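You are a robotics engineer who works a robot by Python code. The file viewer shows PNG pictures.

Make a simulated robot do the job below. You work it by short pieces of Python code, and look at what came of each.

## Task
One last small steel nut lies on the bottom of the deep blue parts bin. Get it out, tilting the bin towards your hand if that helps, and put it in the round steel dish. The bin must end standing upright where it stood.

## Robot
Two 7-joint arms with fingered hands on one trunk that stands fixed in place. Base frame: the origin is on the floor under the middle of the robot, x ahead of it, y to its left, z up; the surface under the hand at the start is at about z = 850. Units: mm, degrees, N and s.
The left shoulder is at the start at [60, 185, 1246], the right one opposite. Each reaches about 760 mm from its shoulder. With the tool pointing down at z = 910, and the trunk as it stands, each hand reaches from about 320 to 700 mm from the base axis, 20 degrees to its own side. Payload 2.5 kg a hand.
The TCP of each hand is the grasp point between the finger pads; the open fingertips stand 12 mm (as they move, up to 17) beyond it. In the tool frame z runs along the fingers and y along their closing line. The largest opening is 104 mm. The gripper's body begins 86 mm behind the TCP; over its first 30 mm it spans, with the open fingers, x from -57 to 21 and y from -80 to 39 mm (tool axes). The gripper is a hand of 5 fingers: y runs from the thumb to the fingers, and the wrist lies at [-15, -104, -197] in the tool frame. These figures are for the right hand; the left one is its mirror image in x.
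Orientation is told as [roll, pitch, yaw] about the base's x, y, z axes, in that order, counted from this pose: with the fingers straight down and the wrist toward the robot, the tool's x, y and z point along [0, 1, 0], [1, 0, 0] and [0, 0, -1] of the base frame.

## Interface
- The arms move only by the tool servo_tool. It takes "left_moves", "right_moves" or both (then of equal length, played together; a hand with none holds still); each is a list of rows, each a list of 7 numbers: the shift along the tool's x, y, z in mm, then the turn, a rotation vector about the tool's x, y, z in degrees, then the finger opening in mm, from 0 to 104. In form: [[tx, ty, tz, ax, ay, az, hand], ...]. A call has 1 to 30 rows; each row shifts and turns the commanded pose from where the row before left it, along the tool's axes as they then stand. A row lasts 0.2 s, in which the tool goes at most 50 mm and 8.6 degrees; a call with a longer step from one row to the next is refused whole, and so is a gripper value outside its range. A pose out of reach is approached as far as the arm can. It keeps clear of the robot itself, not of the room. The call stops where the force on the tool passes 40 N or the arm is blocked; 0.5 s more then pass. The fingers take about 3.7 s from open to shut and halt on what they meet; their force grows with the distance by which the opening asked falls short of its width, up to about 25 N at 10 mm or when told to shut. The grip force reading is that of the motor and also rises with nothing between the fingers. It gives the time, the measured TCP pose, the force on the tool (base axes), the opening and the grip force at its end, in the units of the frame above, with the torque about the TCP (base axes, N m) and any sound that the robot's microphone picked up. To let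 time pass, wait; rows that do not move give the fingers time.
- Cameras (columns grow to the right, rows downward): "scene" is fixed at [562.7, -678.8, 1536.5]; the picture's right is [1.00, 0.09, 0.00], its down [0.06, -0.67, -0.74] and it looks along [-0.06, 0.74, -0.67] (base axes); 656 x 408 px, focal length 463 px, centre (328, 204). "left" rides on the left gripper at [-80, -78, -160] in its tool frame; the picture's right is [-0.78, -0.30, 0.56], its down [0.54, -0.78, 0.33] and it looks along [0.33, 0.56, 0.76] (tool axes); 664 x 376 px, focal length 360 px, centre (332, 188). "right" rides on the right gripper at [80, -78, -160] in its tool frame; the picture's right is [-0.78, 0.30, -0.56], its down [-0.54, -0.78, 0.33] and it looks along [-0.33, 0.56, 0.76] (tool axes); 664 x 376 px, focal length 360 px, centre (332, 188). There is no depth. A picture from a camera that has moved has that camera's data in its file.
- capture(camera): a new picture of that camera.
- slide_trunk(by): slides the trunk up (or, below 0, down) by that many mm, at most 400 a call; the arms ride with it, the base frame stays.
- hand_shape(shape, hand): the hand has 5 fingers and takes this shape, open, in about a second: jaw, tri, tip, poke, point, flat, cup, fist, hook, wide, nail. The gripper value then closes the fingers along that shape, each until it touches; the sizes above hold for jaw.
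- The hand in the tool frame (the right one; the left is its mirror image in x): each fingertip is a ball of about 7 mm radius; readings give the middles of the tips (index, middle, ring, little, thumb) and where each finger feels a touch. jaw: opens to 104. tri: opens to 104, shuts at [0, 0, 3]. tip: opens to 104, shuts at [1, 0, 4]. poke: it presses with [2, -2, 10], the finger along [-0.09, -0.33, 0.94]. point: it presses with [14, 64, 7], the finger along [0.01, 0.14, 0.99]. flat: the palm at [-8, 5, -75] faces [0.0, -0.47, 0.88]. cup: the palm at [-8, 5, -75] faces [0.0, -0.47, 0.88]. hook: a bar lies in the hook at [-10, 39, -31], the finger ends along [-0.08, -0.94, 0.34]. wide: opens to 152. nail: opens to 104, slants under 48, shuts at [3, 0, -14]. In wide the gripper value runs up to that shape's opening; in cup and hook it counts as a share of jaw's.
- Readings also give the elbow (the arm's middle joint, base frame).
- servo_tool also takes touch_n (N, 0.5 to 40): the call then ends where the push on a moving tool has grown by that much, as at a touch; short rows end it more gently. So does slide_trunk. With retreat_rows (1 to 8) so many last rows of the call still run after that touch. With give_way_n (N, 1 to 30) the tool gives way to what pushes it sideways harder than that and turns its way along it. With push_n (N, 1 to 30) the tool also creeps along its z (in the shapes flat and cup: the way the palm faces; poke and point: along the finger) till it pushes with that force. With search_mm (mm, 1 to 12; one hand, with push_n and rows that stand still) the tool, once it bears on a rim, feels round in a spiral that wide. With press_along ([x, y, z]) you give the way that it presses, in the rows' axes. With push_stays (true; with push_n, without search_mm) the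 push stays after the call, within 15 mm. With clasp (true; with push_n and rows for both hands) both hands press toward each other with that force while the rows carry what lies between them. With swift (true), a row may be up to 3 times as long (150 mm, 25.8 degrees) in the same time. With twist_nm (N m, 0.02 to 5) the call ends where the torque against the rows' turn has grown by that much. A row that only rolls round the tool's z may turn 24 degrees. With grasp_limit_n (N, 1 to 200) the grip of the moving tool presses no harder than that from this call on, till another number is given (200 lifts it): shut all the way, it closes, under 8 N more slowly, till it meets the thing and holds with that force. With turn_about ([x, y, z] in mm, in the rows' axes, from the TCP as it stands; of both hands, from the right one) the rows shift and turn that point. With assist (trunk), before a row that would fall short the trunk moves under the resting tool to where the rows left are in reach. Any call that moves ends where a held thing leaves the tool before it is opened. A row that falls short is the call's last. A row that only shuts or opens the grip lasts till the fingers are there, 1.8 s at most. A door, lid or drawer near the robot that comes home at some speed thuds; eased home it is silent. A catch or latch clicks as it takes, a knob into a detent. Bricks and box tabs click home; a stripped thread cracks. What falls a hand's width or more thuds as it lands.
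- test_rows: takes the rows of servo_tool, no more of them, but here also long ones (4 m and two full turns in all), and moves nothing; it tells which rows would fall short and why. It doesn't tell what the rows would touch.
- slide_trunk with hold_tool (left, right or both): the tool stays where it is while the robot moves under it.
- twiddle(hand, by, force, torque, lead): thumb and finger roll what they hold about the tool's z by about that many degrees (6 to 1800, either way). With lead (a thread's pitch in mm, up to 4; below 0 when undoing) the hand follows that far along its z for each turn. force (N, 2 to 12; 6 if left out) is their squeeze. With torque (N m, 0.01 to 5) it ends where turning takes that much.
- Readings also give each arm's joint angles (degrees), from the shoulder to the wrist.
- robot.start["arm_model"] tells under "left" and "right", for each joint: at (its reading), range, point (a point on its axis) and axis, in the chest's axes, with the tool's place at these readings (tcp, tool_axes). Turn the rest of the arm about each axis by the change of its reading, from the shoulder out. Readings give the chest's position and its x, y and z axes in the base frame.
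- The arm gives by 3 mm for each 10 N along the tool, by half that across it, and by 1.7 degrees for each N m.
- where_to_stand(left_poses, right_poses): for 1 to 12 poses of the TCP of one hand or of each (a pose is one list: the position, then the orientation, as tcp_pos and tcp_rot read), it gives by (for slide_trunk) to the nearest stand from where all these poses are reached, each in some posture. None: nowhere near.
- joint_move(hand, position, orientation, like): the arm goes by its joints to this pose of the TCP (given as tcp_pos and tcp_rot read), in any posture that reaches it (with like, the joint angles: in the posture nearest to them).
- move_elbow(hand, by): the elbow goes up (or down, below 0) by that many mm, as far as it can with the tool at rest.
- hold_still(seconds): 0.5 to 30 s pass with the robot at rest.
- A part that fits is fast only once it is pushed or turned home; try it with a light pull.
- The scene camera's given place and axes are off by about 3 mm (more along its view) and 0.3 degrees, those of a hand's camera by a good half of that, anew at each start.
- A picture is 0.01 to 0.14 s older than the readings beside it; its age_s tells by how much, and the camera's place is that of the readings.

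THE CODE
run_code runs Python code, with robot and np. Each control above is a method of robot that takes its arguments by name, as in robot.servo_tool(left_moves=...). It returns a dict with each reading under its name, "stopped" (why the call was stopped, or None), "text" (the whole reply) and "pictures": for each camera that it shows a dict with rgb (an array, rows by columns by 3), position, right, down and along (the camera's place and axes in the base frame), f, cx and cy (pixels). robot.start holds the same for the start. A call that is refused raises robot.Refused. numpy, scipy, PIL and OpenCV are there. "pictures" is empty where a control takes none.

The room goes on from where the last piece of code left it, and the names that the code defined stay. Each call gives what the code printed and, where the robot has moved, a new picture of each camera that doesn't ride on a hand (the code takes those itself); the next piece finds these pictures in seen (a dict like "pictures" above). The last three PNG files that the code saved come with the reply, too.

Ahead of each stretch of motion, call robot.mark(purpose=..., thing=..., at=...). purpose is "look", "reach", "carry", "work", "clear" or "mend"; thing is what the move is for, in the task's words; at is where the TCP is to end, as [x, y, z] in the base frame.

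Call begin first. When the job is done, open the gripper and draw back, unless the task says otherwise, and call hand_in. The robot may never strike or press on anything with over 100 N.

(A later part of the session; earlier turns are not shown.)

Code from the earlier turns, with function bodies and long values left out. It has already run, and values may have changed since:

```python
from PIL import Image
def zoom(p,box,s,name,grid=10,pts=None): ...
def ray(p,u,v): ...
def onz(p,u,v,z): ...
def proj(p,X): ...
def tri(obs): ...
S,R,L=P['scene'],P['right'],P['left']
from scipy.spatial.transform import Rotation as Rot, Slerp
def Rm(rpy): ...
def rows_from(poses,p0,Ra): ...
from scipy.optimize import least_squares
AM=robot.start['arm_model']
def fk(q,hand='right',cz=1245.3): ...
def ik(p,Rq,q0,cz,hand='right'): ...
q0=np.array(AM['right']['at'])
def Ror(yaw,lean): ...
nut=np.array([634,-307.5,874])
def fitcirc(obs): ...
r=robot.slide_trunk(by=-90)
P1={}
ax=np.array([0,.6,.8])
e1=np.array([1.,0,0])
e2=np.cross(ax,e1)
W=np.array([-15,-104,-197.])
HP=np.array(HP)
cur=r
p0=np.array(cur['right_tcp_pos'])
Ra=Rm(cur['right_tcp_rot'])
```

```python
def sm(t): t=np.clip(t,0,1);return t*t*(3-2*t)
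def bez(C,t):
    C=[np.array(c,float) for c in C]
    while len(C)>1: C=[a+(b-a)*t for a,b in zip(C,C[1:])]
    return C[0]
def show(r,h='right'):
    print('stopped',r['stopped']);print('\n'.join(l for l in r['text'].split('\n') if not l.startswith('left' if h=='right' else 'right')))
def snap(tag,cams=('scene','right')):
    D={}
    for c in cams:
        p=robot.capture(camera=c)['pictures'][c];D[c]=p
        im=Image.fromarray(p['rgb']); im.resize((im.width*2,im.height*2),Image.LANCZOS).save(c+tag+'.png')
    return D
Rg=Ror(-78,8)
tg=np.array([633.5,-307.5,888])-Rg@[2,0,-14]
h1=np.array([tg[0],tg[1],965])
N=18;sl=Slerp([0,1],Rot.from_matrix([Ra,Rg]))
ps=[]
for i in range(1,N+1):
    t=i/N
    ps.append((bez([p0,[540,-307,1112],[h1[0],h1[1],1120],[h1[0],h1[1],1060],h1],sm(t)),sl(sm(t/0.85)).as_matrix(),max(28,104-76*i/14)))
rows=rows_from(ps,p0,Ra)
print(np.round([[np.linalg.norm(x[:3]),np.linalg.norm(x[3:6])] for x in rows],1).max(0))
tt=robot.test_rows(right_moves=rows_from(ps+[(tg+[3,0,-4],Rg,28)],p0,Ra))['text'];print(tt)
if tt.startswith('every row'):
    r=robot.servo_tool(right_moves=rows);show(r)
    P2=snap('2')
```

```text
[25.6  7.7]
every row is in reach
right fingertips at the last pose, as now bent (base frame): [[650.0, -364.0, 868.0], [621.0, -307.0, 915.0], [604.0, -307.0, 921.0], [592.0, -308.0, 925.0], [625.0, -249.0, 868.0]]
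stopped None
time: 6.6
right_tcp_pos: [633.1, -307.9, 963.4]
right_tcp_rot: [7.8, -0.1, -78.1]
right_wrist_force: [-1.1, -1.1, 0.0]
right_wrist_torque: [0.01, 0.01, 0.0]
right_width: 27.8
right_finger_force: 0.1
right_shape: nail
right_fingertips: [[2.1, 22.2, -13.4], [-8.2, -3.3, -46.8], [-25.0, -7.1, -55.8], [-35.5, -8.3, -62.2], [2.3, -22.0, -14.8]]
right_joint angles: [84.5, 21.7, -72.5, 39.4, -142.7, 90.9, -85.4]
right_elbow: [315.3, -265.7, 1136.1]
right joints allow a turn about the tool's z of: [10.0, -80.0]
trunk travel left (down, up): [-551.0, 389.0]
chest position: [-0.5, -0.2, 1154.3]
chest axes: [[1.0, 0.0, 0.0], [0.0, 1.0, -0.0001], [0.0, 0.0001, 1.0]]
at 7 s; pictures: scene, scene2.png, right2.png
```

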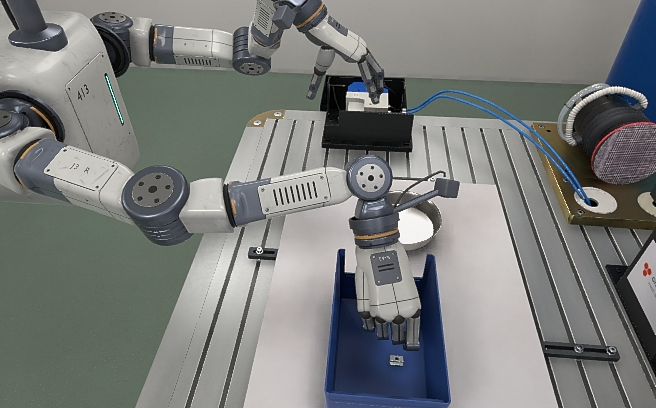

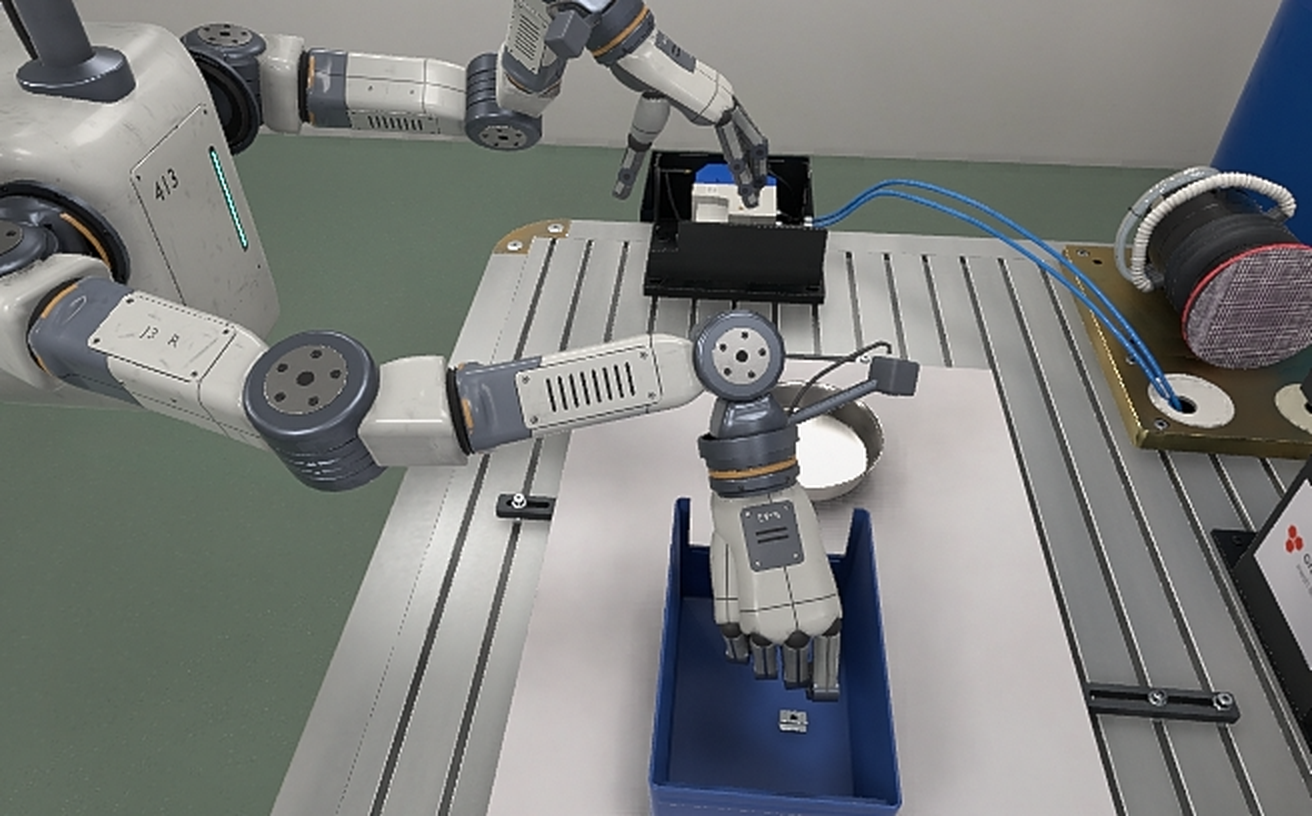

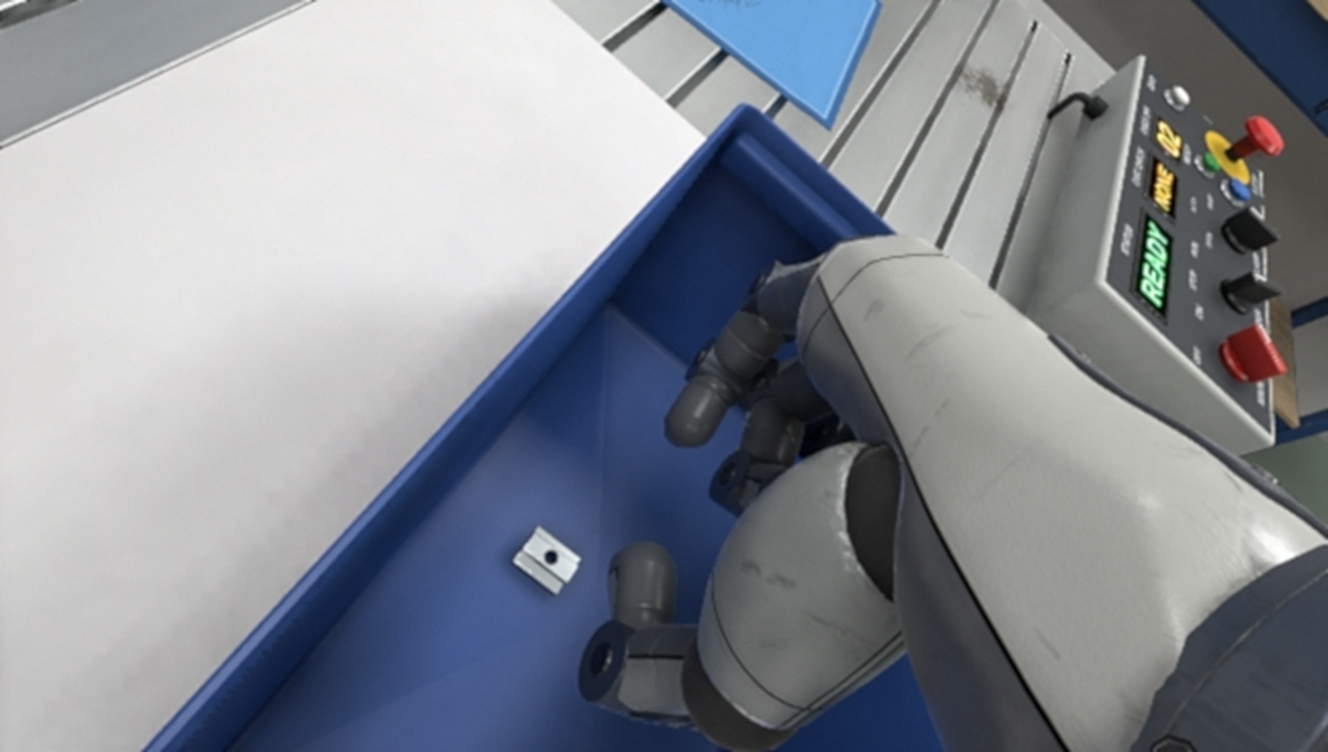

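```python
R2=P2['right']
tcp=np.array(r['right_tcp_pos']);Rc=Rm(r['right_tcp_rot'])
tips=[tcp+Rc@np.array(r['right_fingertips'][i]) for i in (0,4)]
print(tips,[proj(R2,t) for t in tips])
zoom(R2,(250,255,298,303),20,'a.png',grid=2)
zoom(R2,(240,170,390,320),6,'b.png',grid=10,pts=[proj(R2,t) for t in tips])
print(tri([(S,396.8,358.4),(R,255.2,175),(P1['right'],281.3,152.3),(R2,275.5,278.5)]))
print(tri([(R,255.2,175),(P1['right'],281.3,152.3),(R2,275.5,278.5)]))
print('floor back corner',tri([(R,319,192.5),(R2,304,152.5)]))
```

```text
[array([ 637.9, -329.5,  977. ]), array([ 628.8, -286.3,  978.3])] [array([350. , 212.8]), array([326.2, 288.8])]
(array([ 635.6, -307.9,  885.6]), [array([-0.3,  1.5]), array([-0.1, -0.3]), array([ 0.6, -1.6]), array([1. , 2.7])])
(array([ 636.7, -309.4,  882. ]), [array([0. , 0.6]), array([ 0.6, -0.5]), array([-0.7,  1.1])])
floor back corner (array([ 679.3, -419. ,  877.6]), [array([-0.1, -0. ]), array([ 0.1, -0.2])])
at 7 s; pictures: a.png, b.png
```

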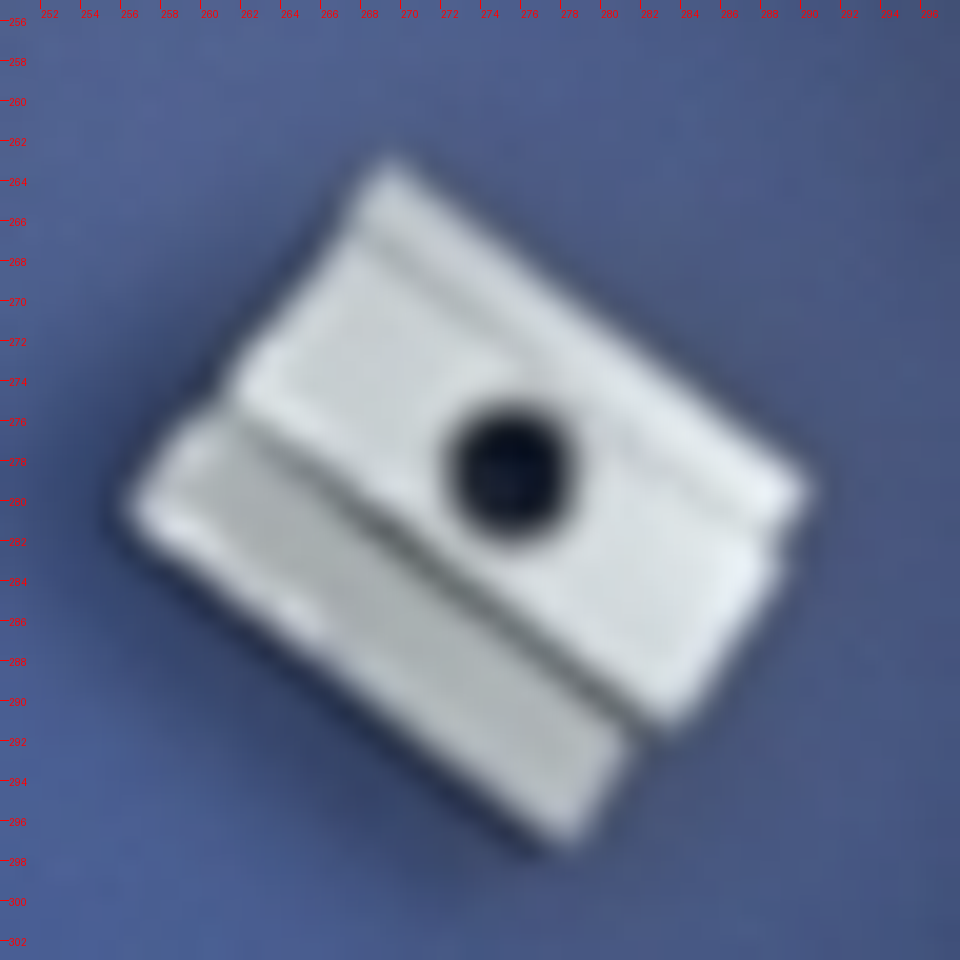

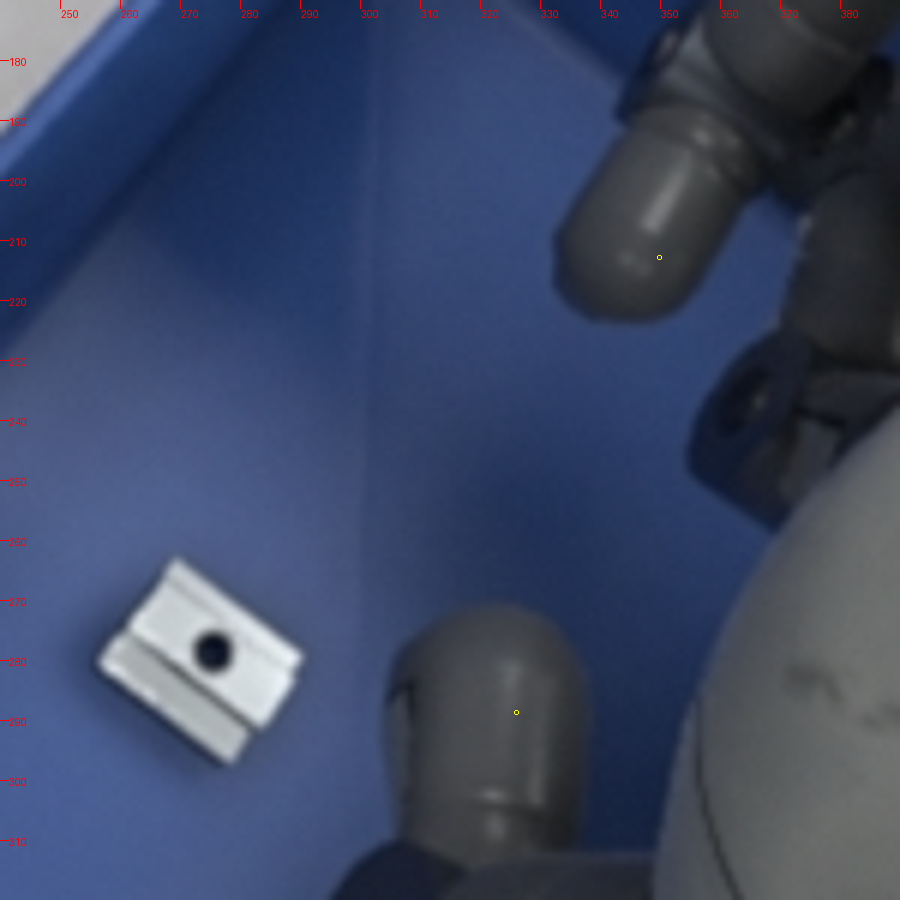

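```python
def corr(p):
    q=dict(p);q['position']=p['position']+p['right']*2.0+p['down']*1.0;q['cx']=p['cx']-0.7;q['cy']=p['cy']-0.4;return q
Rc0,Rc1,Rc2=corr(R),corr(P1['right']),corr(R2)
print([proj(Rc2,t) for t in tips])
print(tri([(S,396.8,358.4),(Rc0,255.2,175),(Rc1,281.3,152.3),(Rc2,275.5,278.5)]))
print(tri([(Rc0,255.2,175),(Rc1,281.3,152.3),(Rc2,275.5,278.5)]))
print('floor back corner',tri([(Rc0,319,192.5),(Rc2,304,152.5)]))
print('floor front corner',tri([(S,420,303.5),(Rc0,203,115.5)]))
for z in (882,885):
    C=np.array([onz(Rc2,u,v,z) for u,v in [(269.3,262.5),(291,279.3),(278.5,297.5),(256,280.3)]]);print(C,C.mean(0))
```

```text
[array([345.6, 210.6]), array([321.2, 286.3])]
(array([ 634.1, -309.7,  888.3]), [array([-1. ,  1.6]), array([-0.9, -0.6]), array([-0. , -2.1]), array([ 1.6, -0.7])])
(array([ 634.6, -311.1,  885. ]), [array([-0.8,  0.4]), array([-0.1, -0.7]), array([ 0.7, -1.8])])
floor back corner (array([ 677.1, -420.5,  879.4]), [array([-1.1,  0.1]), array([ 0.6, -2.1])])
floor front corner (array([ 676.2, -201.2,  884.4]), [array([-0.9,  0.7]), array([ 0. , -1.4])])
[[ 644.3 -317.5  882. ]
 [ 624.  -317.6  882. ]
 [ 624.4 -301.4  882. ]
 [ 644.6 -301.3  882. ]] [ 634.3 -309.5  882. ]
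[[ 644.6 -316.3  885. ]
 [ 624.6 -316.4  885. ]
 [ 625.  -300.4  885. ]
 [ 644.9 -300.4  885. ]] [ 634.8 -308.4  885. ]
at 7 s; pictures: none, as the robot has not moved
```

```python
cmd_p,cmd_R=h1.copy(),Rg
tg=np.array([634.3,-308.7,893.5])-Rg@[2.2,0,-14]
pm=np.array(r['right_tcp_pos'])
N=7
ps=[(pm+(tg-pm)*sm(i/N),Rg,28) for i in range(1,N+1)]
r=robot.servo_tool(right_moves=rows_from(ps,pm,Rg));show(r)
P3=snap('3')
tcp=np.array(r['right_tcp_pos']);Rc=Rm(r['right_tcp_rot'])
tips=[tcp+Rc@np.array(r['right_fingertips'][i]) for i in (0,4)];print(tips,np.mean(tips,0))
R3=corr(P3['right']);mid=np.mean(tips,0)
zoom(R3,(260,170,410,320),6,'b.png',grid=10,pts=[proj(R3,t) for t in tips+[[mid[0],mid[1],886]]])
```

```text
stopped None
time: 8.4
right_tcp_pos: [635.1, -309.6, 880.8]
right_tcp_rot: [7.8, -0.1, -78.1]
right_wrist_force: [-0.1, 0.6, -0.6]
right_wrist_torque: [0.02, -0.02, 0.01]
right_width: 27.9
right_finger_force: 0.0
right_shape: nail
right_fingertips: [[2.1, 22.2, -13.4], [-8.2, -3.3, -46.8], [-25.0, -7.1, -55.8], [-36.6, -7.9, -62.7], [1.5, -21.8, -13.9]]
right_joint angles: [76.9, 18.7, -74.7, 32.3, -143.6, 80.5, -81.8]
right_elbow: [315.8, -253.0, 1100.1]
right joints allow a turn about the tool's z of: [0.0, -80.0]
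trunk travel left (down, up): [-551.0, 389.0]
chest position: [-0.5, -0.2, 1154.3]
chest axes: [[1.0, 0.0, 0.0], [0.0, 1.0, -0.0001], [0.0, 0.0001, 1.0]]
[array([ 639.9, -331.2,  894.4]), array([ 630.2, -288.3,  894.7])] [ 635.1 -309.8  894.6]
at 8 s; pictures: scene, scene3.png, right3.png, b.png
```

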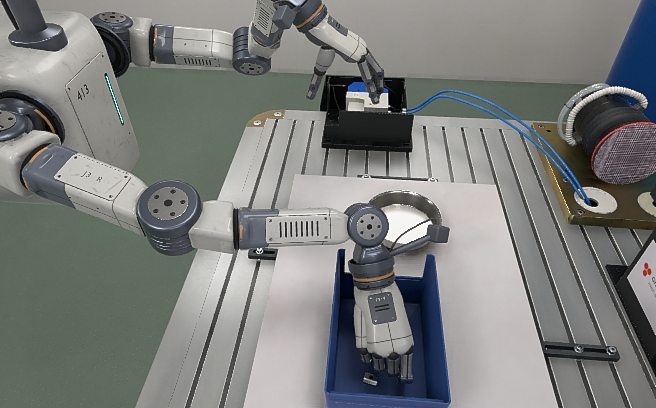

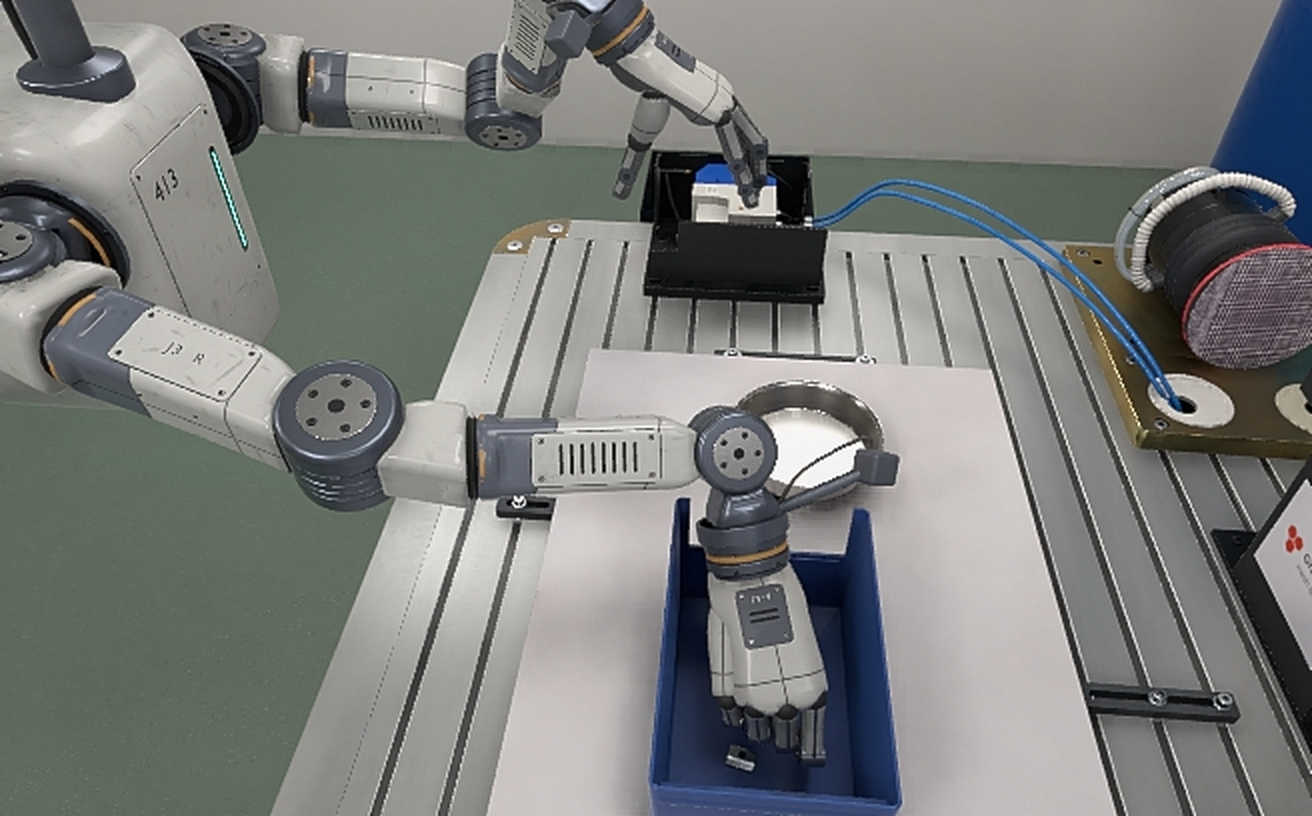

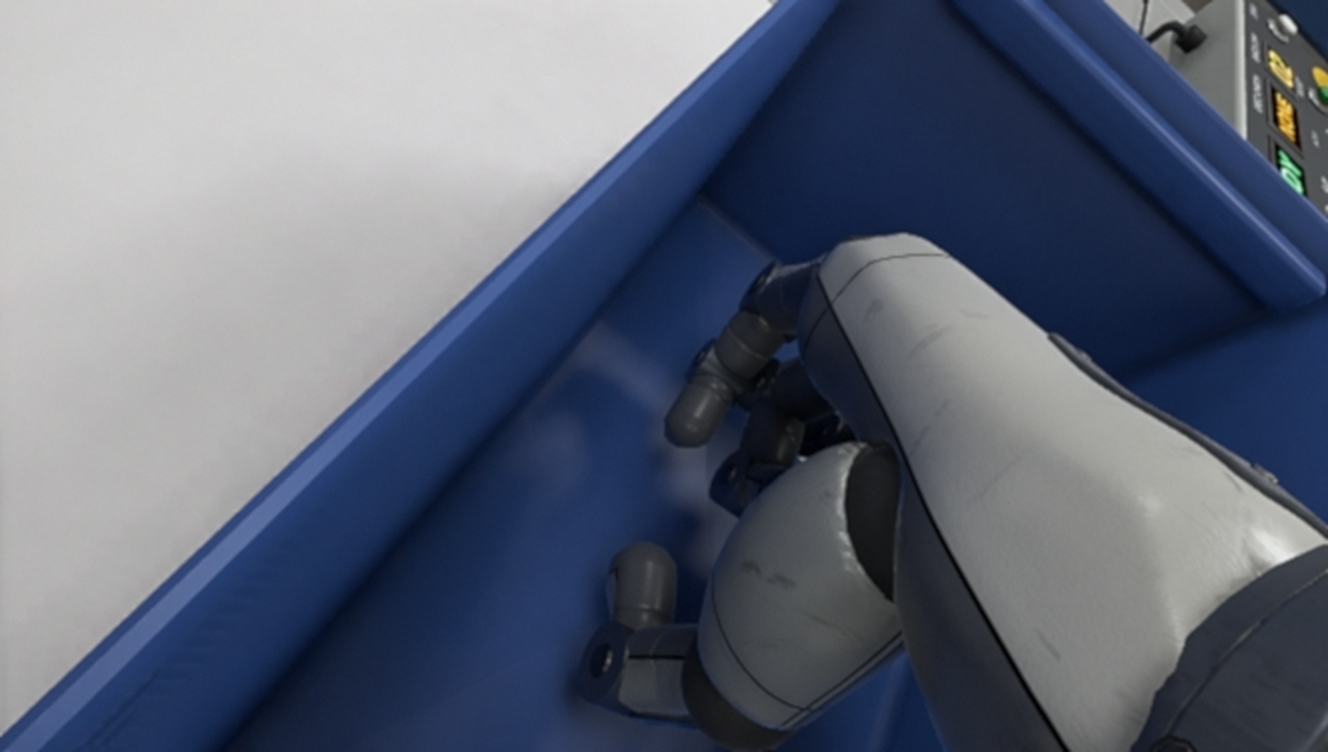

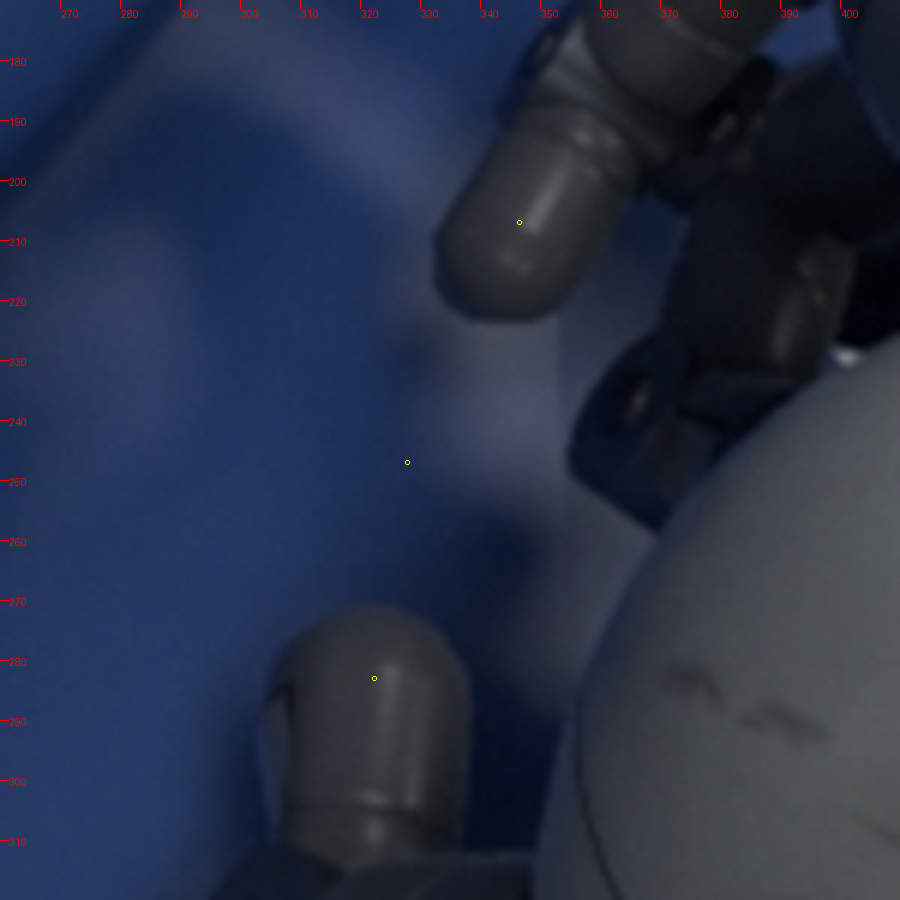

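```python
Ss=[robot.capture(camera='scene')['pictures']['scene'] for _ in range(4)]
S4=dict(Ss[0]);S4['rgb']=np.mean([s['rgb'] for s in Ss],0).astype(np.uint8)
def bright(p,g=0.6):
    q=dict(p);q['rgb']=(255*(p['rgb']/255.)**g).astype(np.uint8);return q
zoom(bright(P3['scene']),(354,362,386,394),28,'a.png',grid=2)
zoom(bright(S4),(354,362,386,394),28,'b.png',grid=2)
zoom(bright(S4),(310,235,470,408),6,'c.png')
print(onz(S4,370,379,884))
```

```text
[ 595.9 -341.2  884. ]
at 8 s; pictures: a.png, b.png, c.png
```

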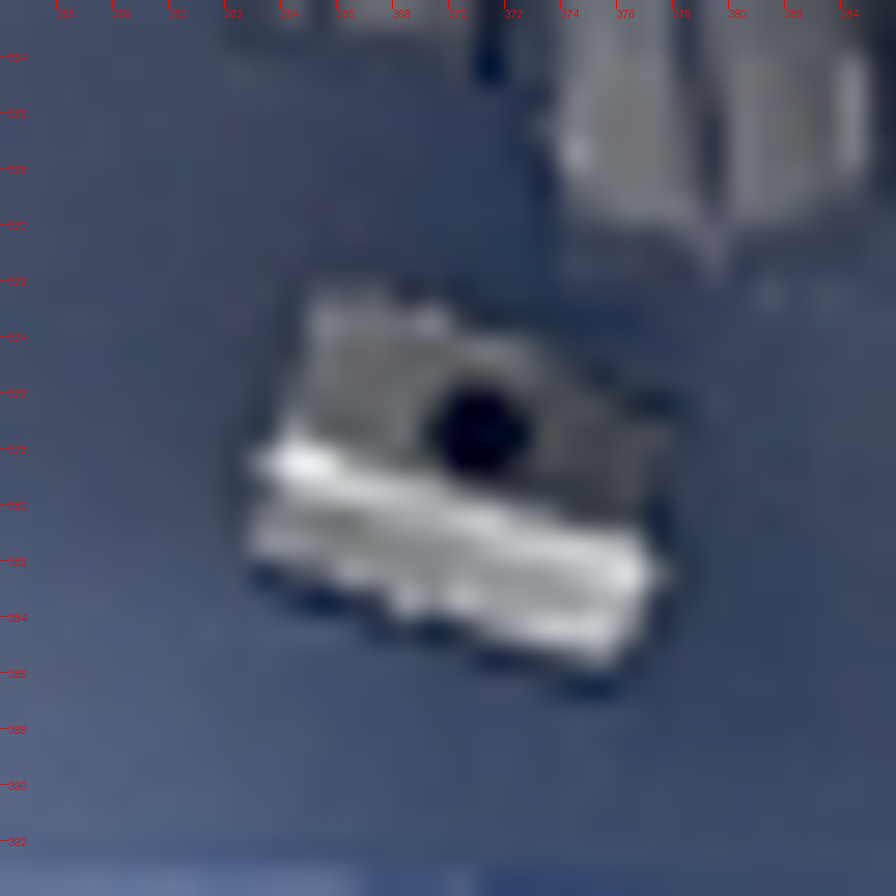

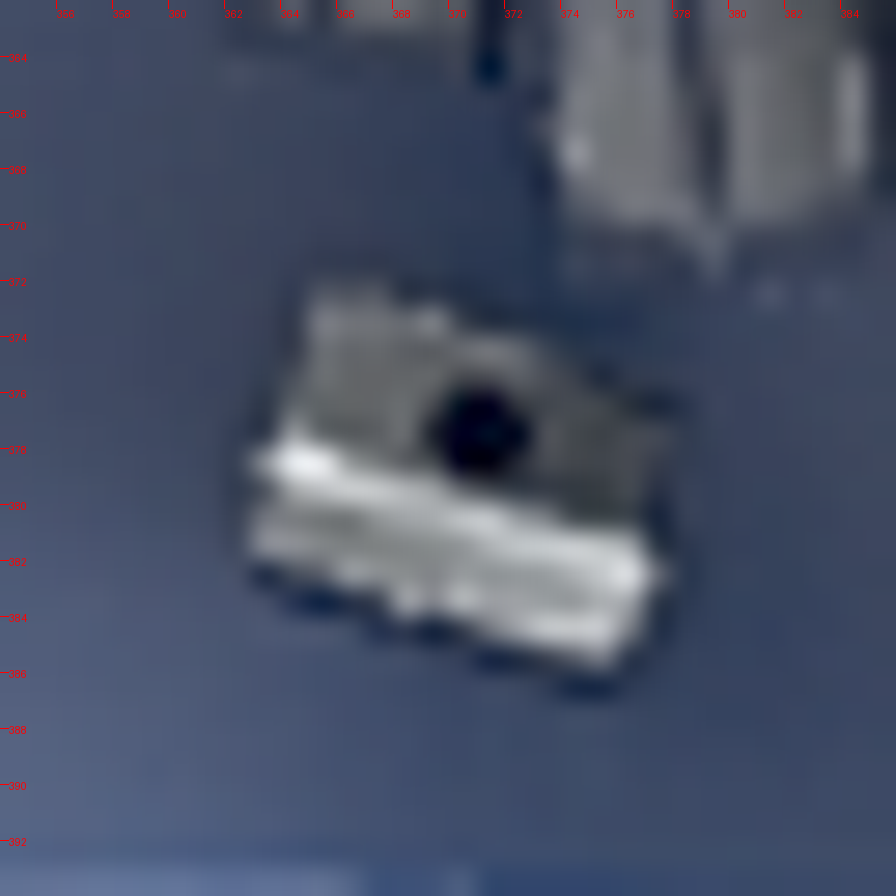

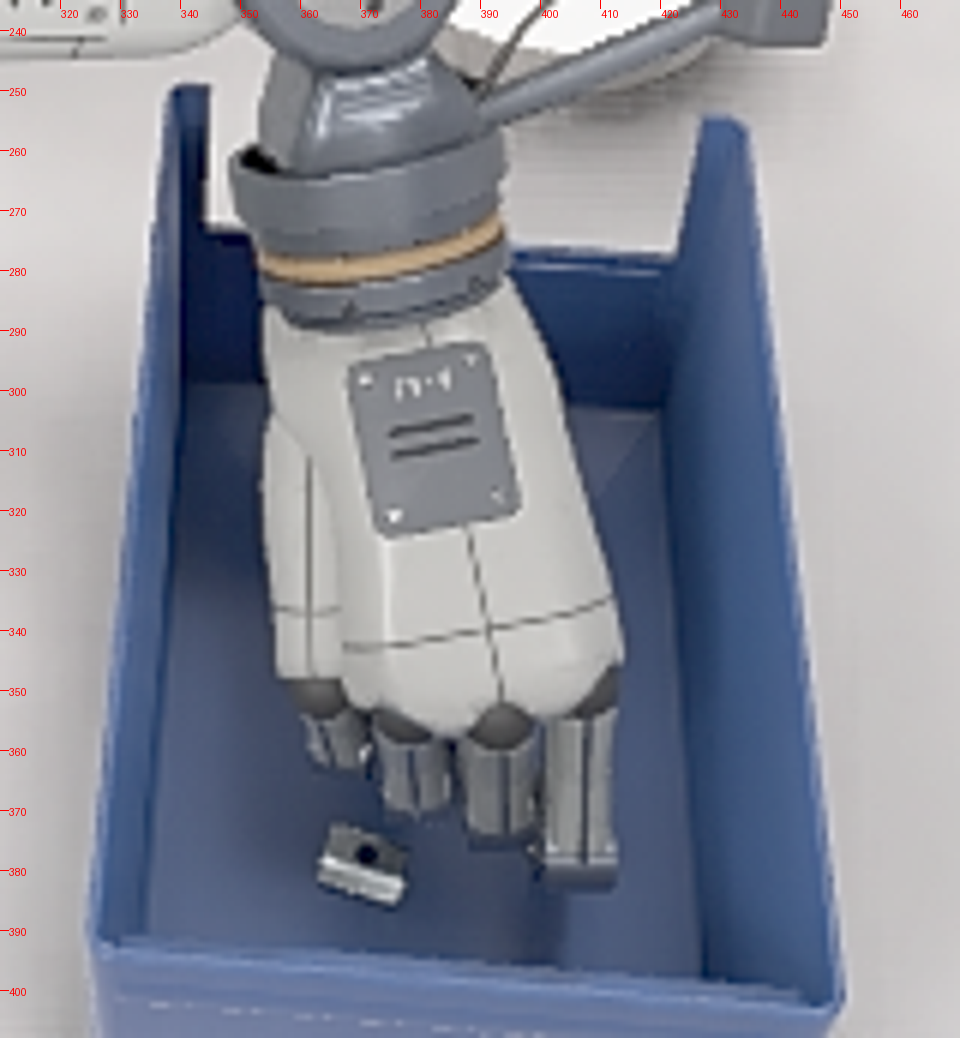

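```python
def intool(p,pos,rot):
    Rq=Rm(rot);q=dict(p);q['position']=Rq.T@(p['position']-np.array(pos))
    for k in('right','down','along'):q[k]=Rq.T@p[k]
    return q
T0=intool(S,[427.6,-306.5,1201.2],[0,0,0]);T1=intool(P1['scene'],[426.9,-306.8,1111.7],[0,0,0])
T2=intool(P2['scene'],[633.1,-307.9,963.4],[7.8,-.1,-78.1]);T3=intool(S4,r['right_tcp_pos'],r['right_tcp_rot'])
ref=[W,[0.9,58.4,2],[0,-59,2.3],[-35.5,-8.9,-60.7],[80,-78,-160]]
zoom(bright(T1),(100,100,310,270),6,'a.png',pts=[proj(T1,x) for x in ref])
zoom(bright(T2),(330,190,450,365),6,'b.png',pts=[proj(T2,x) for x in ref])
zoom(bright(T0),(80,20,310,230),5,'c.png',pts=[proj(T0,x) for x in ref])
print(onz(S4,371.1,377.4,888),onz(S,396.8,358.4,888))
a,b=onz(S4,362.8,381.9,882),onz(S4,375.8,385.9,882);print(a,b,np.degrees(np.arctan2(*(b-a)[[1,0]])))
print('floor edge',onz(S4,341,299,881),onz(S4,334.3,390,881))
```

```text
[ 597.3 -340.6  888. ] [ 635.8 -306.7  888. ]
[ 585.5 -345.6  882. ] [ 604.7 -350.1  882. ] -13.203122344270199
floor edge [ 543.7 -199.3  881. ] [ 544.5 -361.   881. ]
at 8 s; pictures: a.png, b.png, c.png
```

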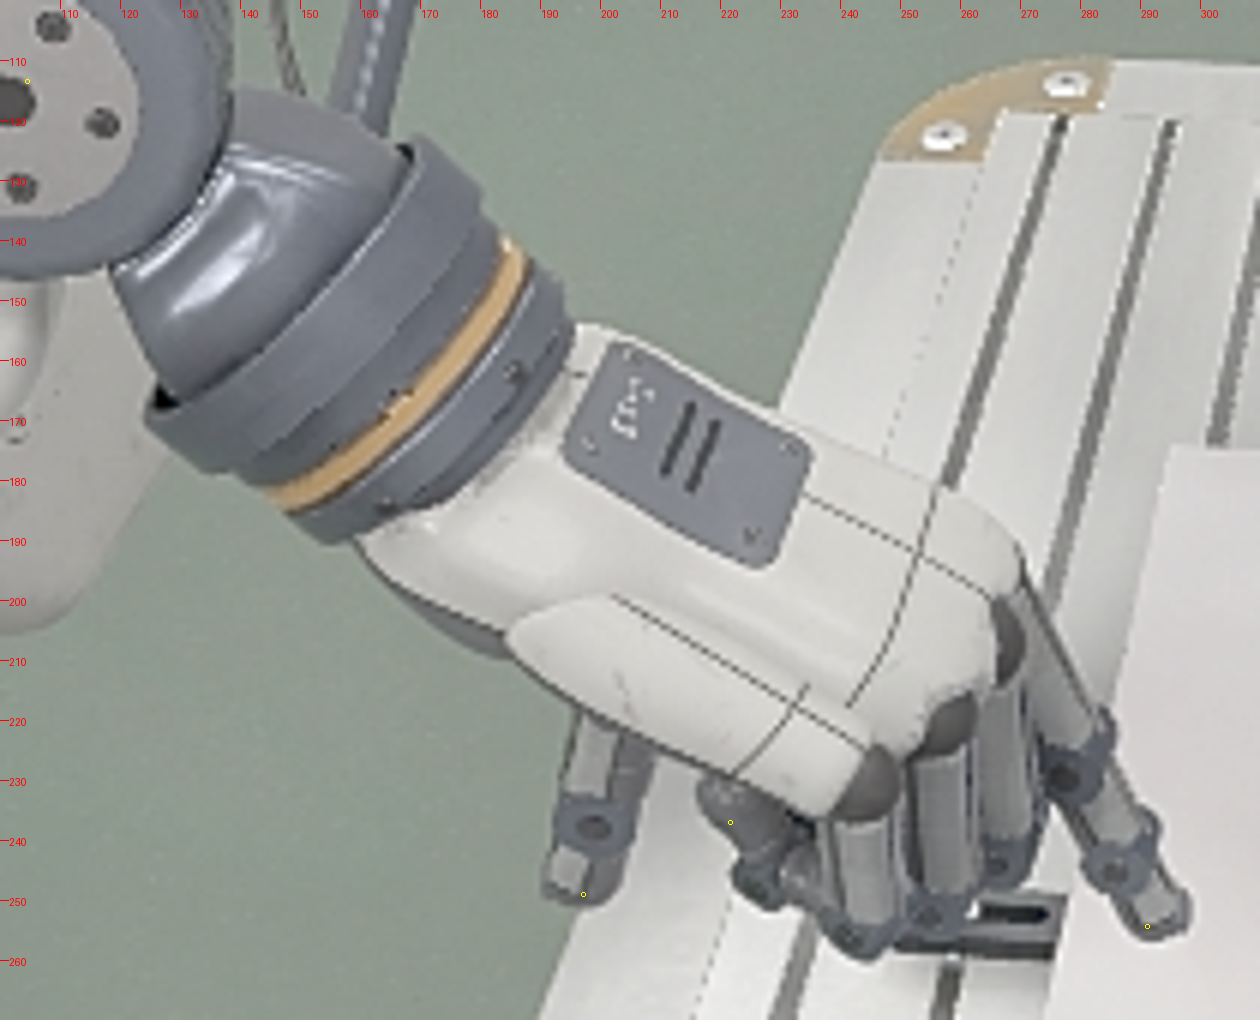

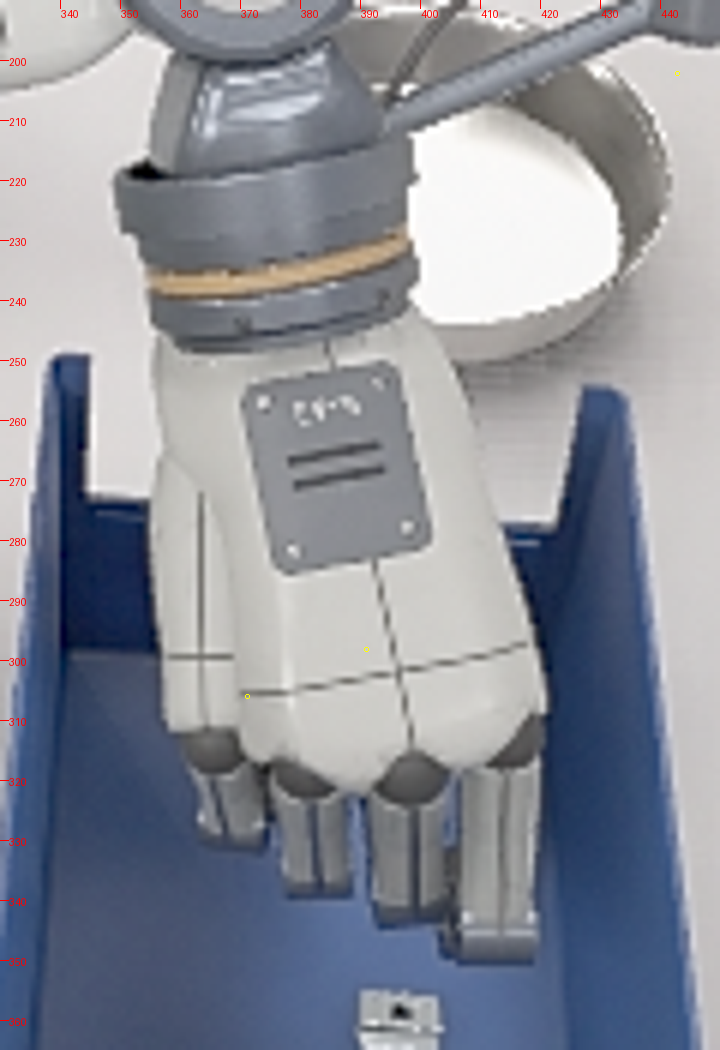

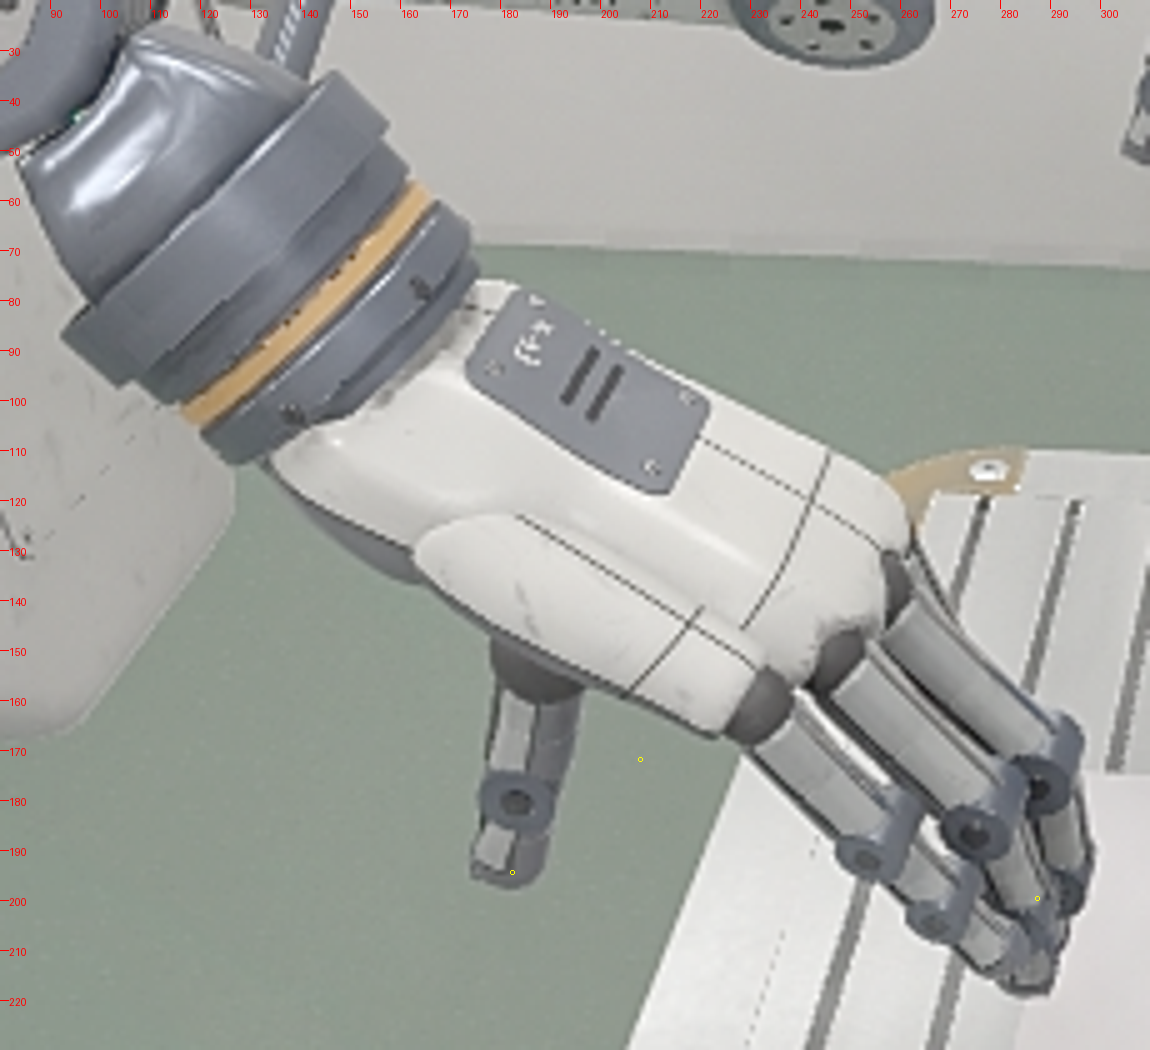

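```python
for n,o in dict(prox=[(T1,184.5,206),(T0,162.5,131),(T2,356,267)],cross=[(T1,222,229.5),(T0,205,159),(T2,357,299.5)],dist=[(T1,237,236),(T0,223,167.5),(T2,357.5,311.5)],pip=[(T1,242,256),(T2,363,328)],heel=[(T1,160,190),(T0,133.5,112),(T2,355.5,246)],
   screw1=[(T1,198,174),(T0,179,94),(T2,374,257)],screw2=[(T1,225,189.5),(T0,210.5,113.5),(T2,378.8,281.8)],x=[(T1,232.7,218),(T0,218.3,145),(T2,363.5,299.5)],mcp=[(T1,245,230.5),(T0,232.5,161.5),(T2,365,315)]).items():
    print(n,tri(o))
# silhouette edge in T2 -> base x at that pose
print([onz(P2['scene'],u,v,z) for u,v,z in [(355,250,1085),(354.7,272,1062),(357,299.5,1040),(357.5,311.5,1030),(363,328,1000)]])
print('wall inner top', onz(S,327.5,391,999),onz(S,324.5,391,999))
print(tri([(R,329,247),(corr(P3['right']),660,147)]))
```

```text
prox (array([ -46.5,  -36.1, -113.4]), [array([-0.7,  0.6]), array([ 0.5, -0.8]), array([0.1, 0.1])])
cross (array([-53.4,  -0.7, -90.9]), [array([-1.5,  0.2]), array([ 0.6, -0.9]), array([0. , 0.8])])
dist (array([-55.8,  14.4, -85.1]), [array([-1.5,  0.3]), array([-0.3, -1.7]), array([0.1, 1.6])])
pip (array([-52. ,  15.8, -51.2]), [array([-0.1, -0.1]), array([-0. ,  0.1])])
heel (array([ -41.8,  -59.2, -128.3]), [array([-0.8,  0.9]), array([ 0.9, -0.9]), array([ 0.1, -0.1])])
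screw1 (array([ -23. ,  -25.2, -137. ]), [array([-1. , -0.1]), array([-0.8, -1.3]), array([0.2, 1.5])])
screw2 (array([ -23.2,   -0.4, -118.8]), [array([-0.8, -0.1]), array([-0.6, -1. ]), array([0.1, 1.2])])
x (array([ -45.9,   10. , -101.5]), [array([-1.5, -0.4]), array([-0.5, -1.2]), array([0.1, 1.8])])
mcp (array([-47.4,  21.1, -85.4]), [array([-1.2,  0.1]), array([-0.1, -1.2]), array([0.1, 1.3])])
[array([ 562.8, -269.3, 1085. ]), array([ 564. , -287.2, 1062. ]), array([ 569.1, -314.6, 1040. ]), array([ 570.6, -326.1, 1030. ]), array([ 579.4, -330.6, 1000. ])]
wall inner top [ 539.8 -420.2  999. ] [ 536.2 -420.5  999. ]
(array([ 543. , -414.7,  988.3]), [array([-0.3,  0.1]), array([ 0.2, -0.9])])
at 8 s; pictures: none, as the robot has not moved
```

```python
HP=[W+ax*s+rad*(np.cos(a)*e1+np.sin(a)*e2) for s,rad in ((45,31),(60,29),(78,28)) for a in np.linspace(0,2*np.pi,24)]
HP+=[np.array(x,float) for x in [(-43,-59,-128),(-48,-36,-113),(-52,-26,-105),(-55,-1,-91),(-58,14,-83),(-53,10,-46),(-53,20,-46),(-48,-6,-44)]]
HP=np.array(HP)
nut=np.array([596.3,-342.3,888])
pm=np.array(r['right_tcp_pos'])
for yaw in (-72,-76,-80,-84):
  for lean in (-2,-4,-6):
    Rq=Ror(yaw,lean);t=nut+[1,0,0]-Rq@[2.2,0,-14]
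    X=t+HP@Rq.T;m=X[:,2]<1003
    ok=robot.test_rows(right_moves=rows_from([(t+[0,0,20],Rq,30),(t+[0,0,-3],Rq,30)],pm,Rg))['text'].split('\n')[0][:110]
    print(yaw,lean,'xmin',X[m,0].min().round(1),'reach',np.linalg.norm(t+Rq@W-[59.5,-185,1154.3]).round(1),ok)
```

```text
-72 -2 xmin 540.8 reach 506.0 every row is in reach
-72 -4 xmin 543.9 reach 511.7 every row is in reach
-72 -6 xmin 547.0 reach 517.5 every row is in reach
-76 -2 xmin 541.5 reach 512.3 every row is in reach
-76 -4 xmin 544.7 reach 518.2 every row is in reach
-76 -6 xmin 547.9 reach 524.2 every row is in reach
-80 -2 xmin 542.6 reach 518.9 every row is in reach
-80 -4 xmin 545.3 reach 524.9 every row is in reach
-80 -6 xmin 547.9 reach 531.0 every row is in reach
-84 -2 xmin 541.3 reach 525.7 every row is in reach
-84 -4 xmin 543.8 reach 531.8 every row is in reach
-84 -6 xmin 546.4 reach 538.0 right hand would fall short: row 1, 2 (row 1: the arm is stretched; short by 4.0 mm and 1.0 degrees; the last
at 8 s; pictures: scene
```

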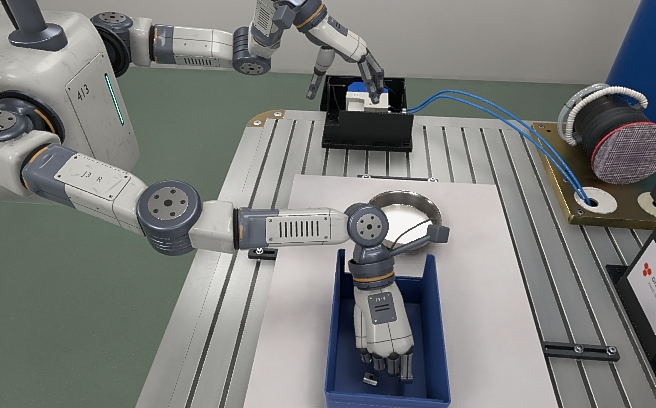

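```python
TIP=np.array([2.2,0,-14])
Rg2=Ror(-77,-5.3)
m0=pm+Rg@TIP;m1=np.array([597.3,-342.3,896.])
robot.mark(purpose='mend',thing='small steel nut',at=[float(x) for x in np.round(m1-Rg2@TIP)])
N=9;sl=Slerp([0,1],Rot.from_matrix([Rg,Rg2]));ps=[]
for i in range(1,N+1):
    s=sm(i/N);m=bez([m0,m0+[0,0,22],m1+[0,0,22],m1],s);Rq=sl(sm(s)).as_matrix()
    ps.append((m-Rq@TIP,Rq,32))
r=robot.servo_tool(right_moves=rows_from(ps,pm,Rg));show(r)
def look(tag):
    D=snap(tag,('scene',));D['right']=robot.capture(camera='right')['pictures']['right']
    tcp=np.array(r['right_tcp_pos']);Rc=Rm(r['right_tcp_rot'])
    tips=[tcp+Rc@np.array(r['right_fingertips'][i]) for i in (0,4)];mid=np.mean(tips,0);print(tips,mid)
    Q=corr(D['right'])
    zoom(bright(Q),(260,170,410,320),6,'b.png',grid=10,pts=[proj(Q,t) for t in tips+[[mid[0],mid[1],886]]])
    Image.fromarray(Q['rgb']).resize((1328,752),Image.LANCZOS).save('c.png')
    return D,Q,mid
P5,R5,mid=look('5')
```

```text
stopped None
time: 10.7
right_tcp_pos: [593.8, -342.2, 882.6]
right_tcp_rot: [-5.4, -0.1, -77.2]
right_wrist_force: [-0.5, -0.4, 0.2]
right_wrist_torque: [0.01, 0.01, 0.02]
right_width: 31.4
right_finger_force: 0.1
right_shape: nail
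right_fingertips: [[1.2, 24.2, -12.8], [-8.2, -3.3, -46.8], [-25.0, -7.1, -55.8], [-36.6, -7.9, -62.7], [2.4, -23.9, -14.1]]
right_joint angles: [78.3, 20.5, -76.7, 30.3, -140.8, 88.2, -93.2]
right_elbow: [317.0, -260.7, 1107.2]
right joints allow a turn about the tool's z of: [0.0, -70.0]
trunk travel left (down, up): [-551.0, 389.0]
chest position: [-0.6, -0.3, 1154.3]
chest axes: [[1.0, 0.0, 0.0001], [0.0, 1.0, 0.0001], [-0.0001, -0.0001, 1.0]]
[array([ 601.5, -365.2,  895.3]), array([ 592.1, -318. ,  896.4])] [ 596.8 -341.6  895.8]
at 11 s; pictures: scene, scene5.png, b.png, c.png
```

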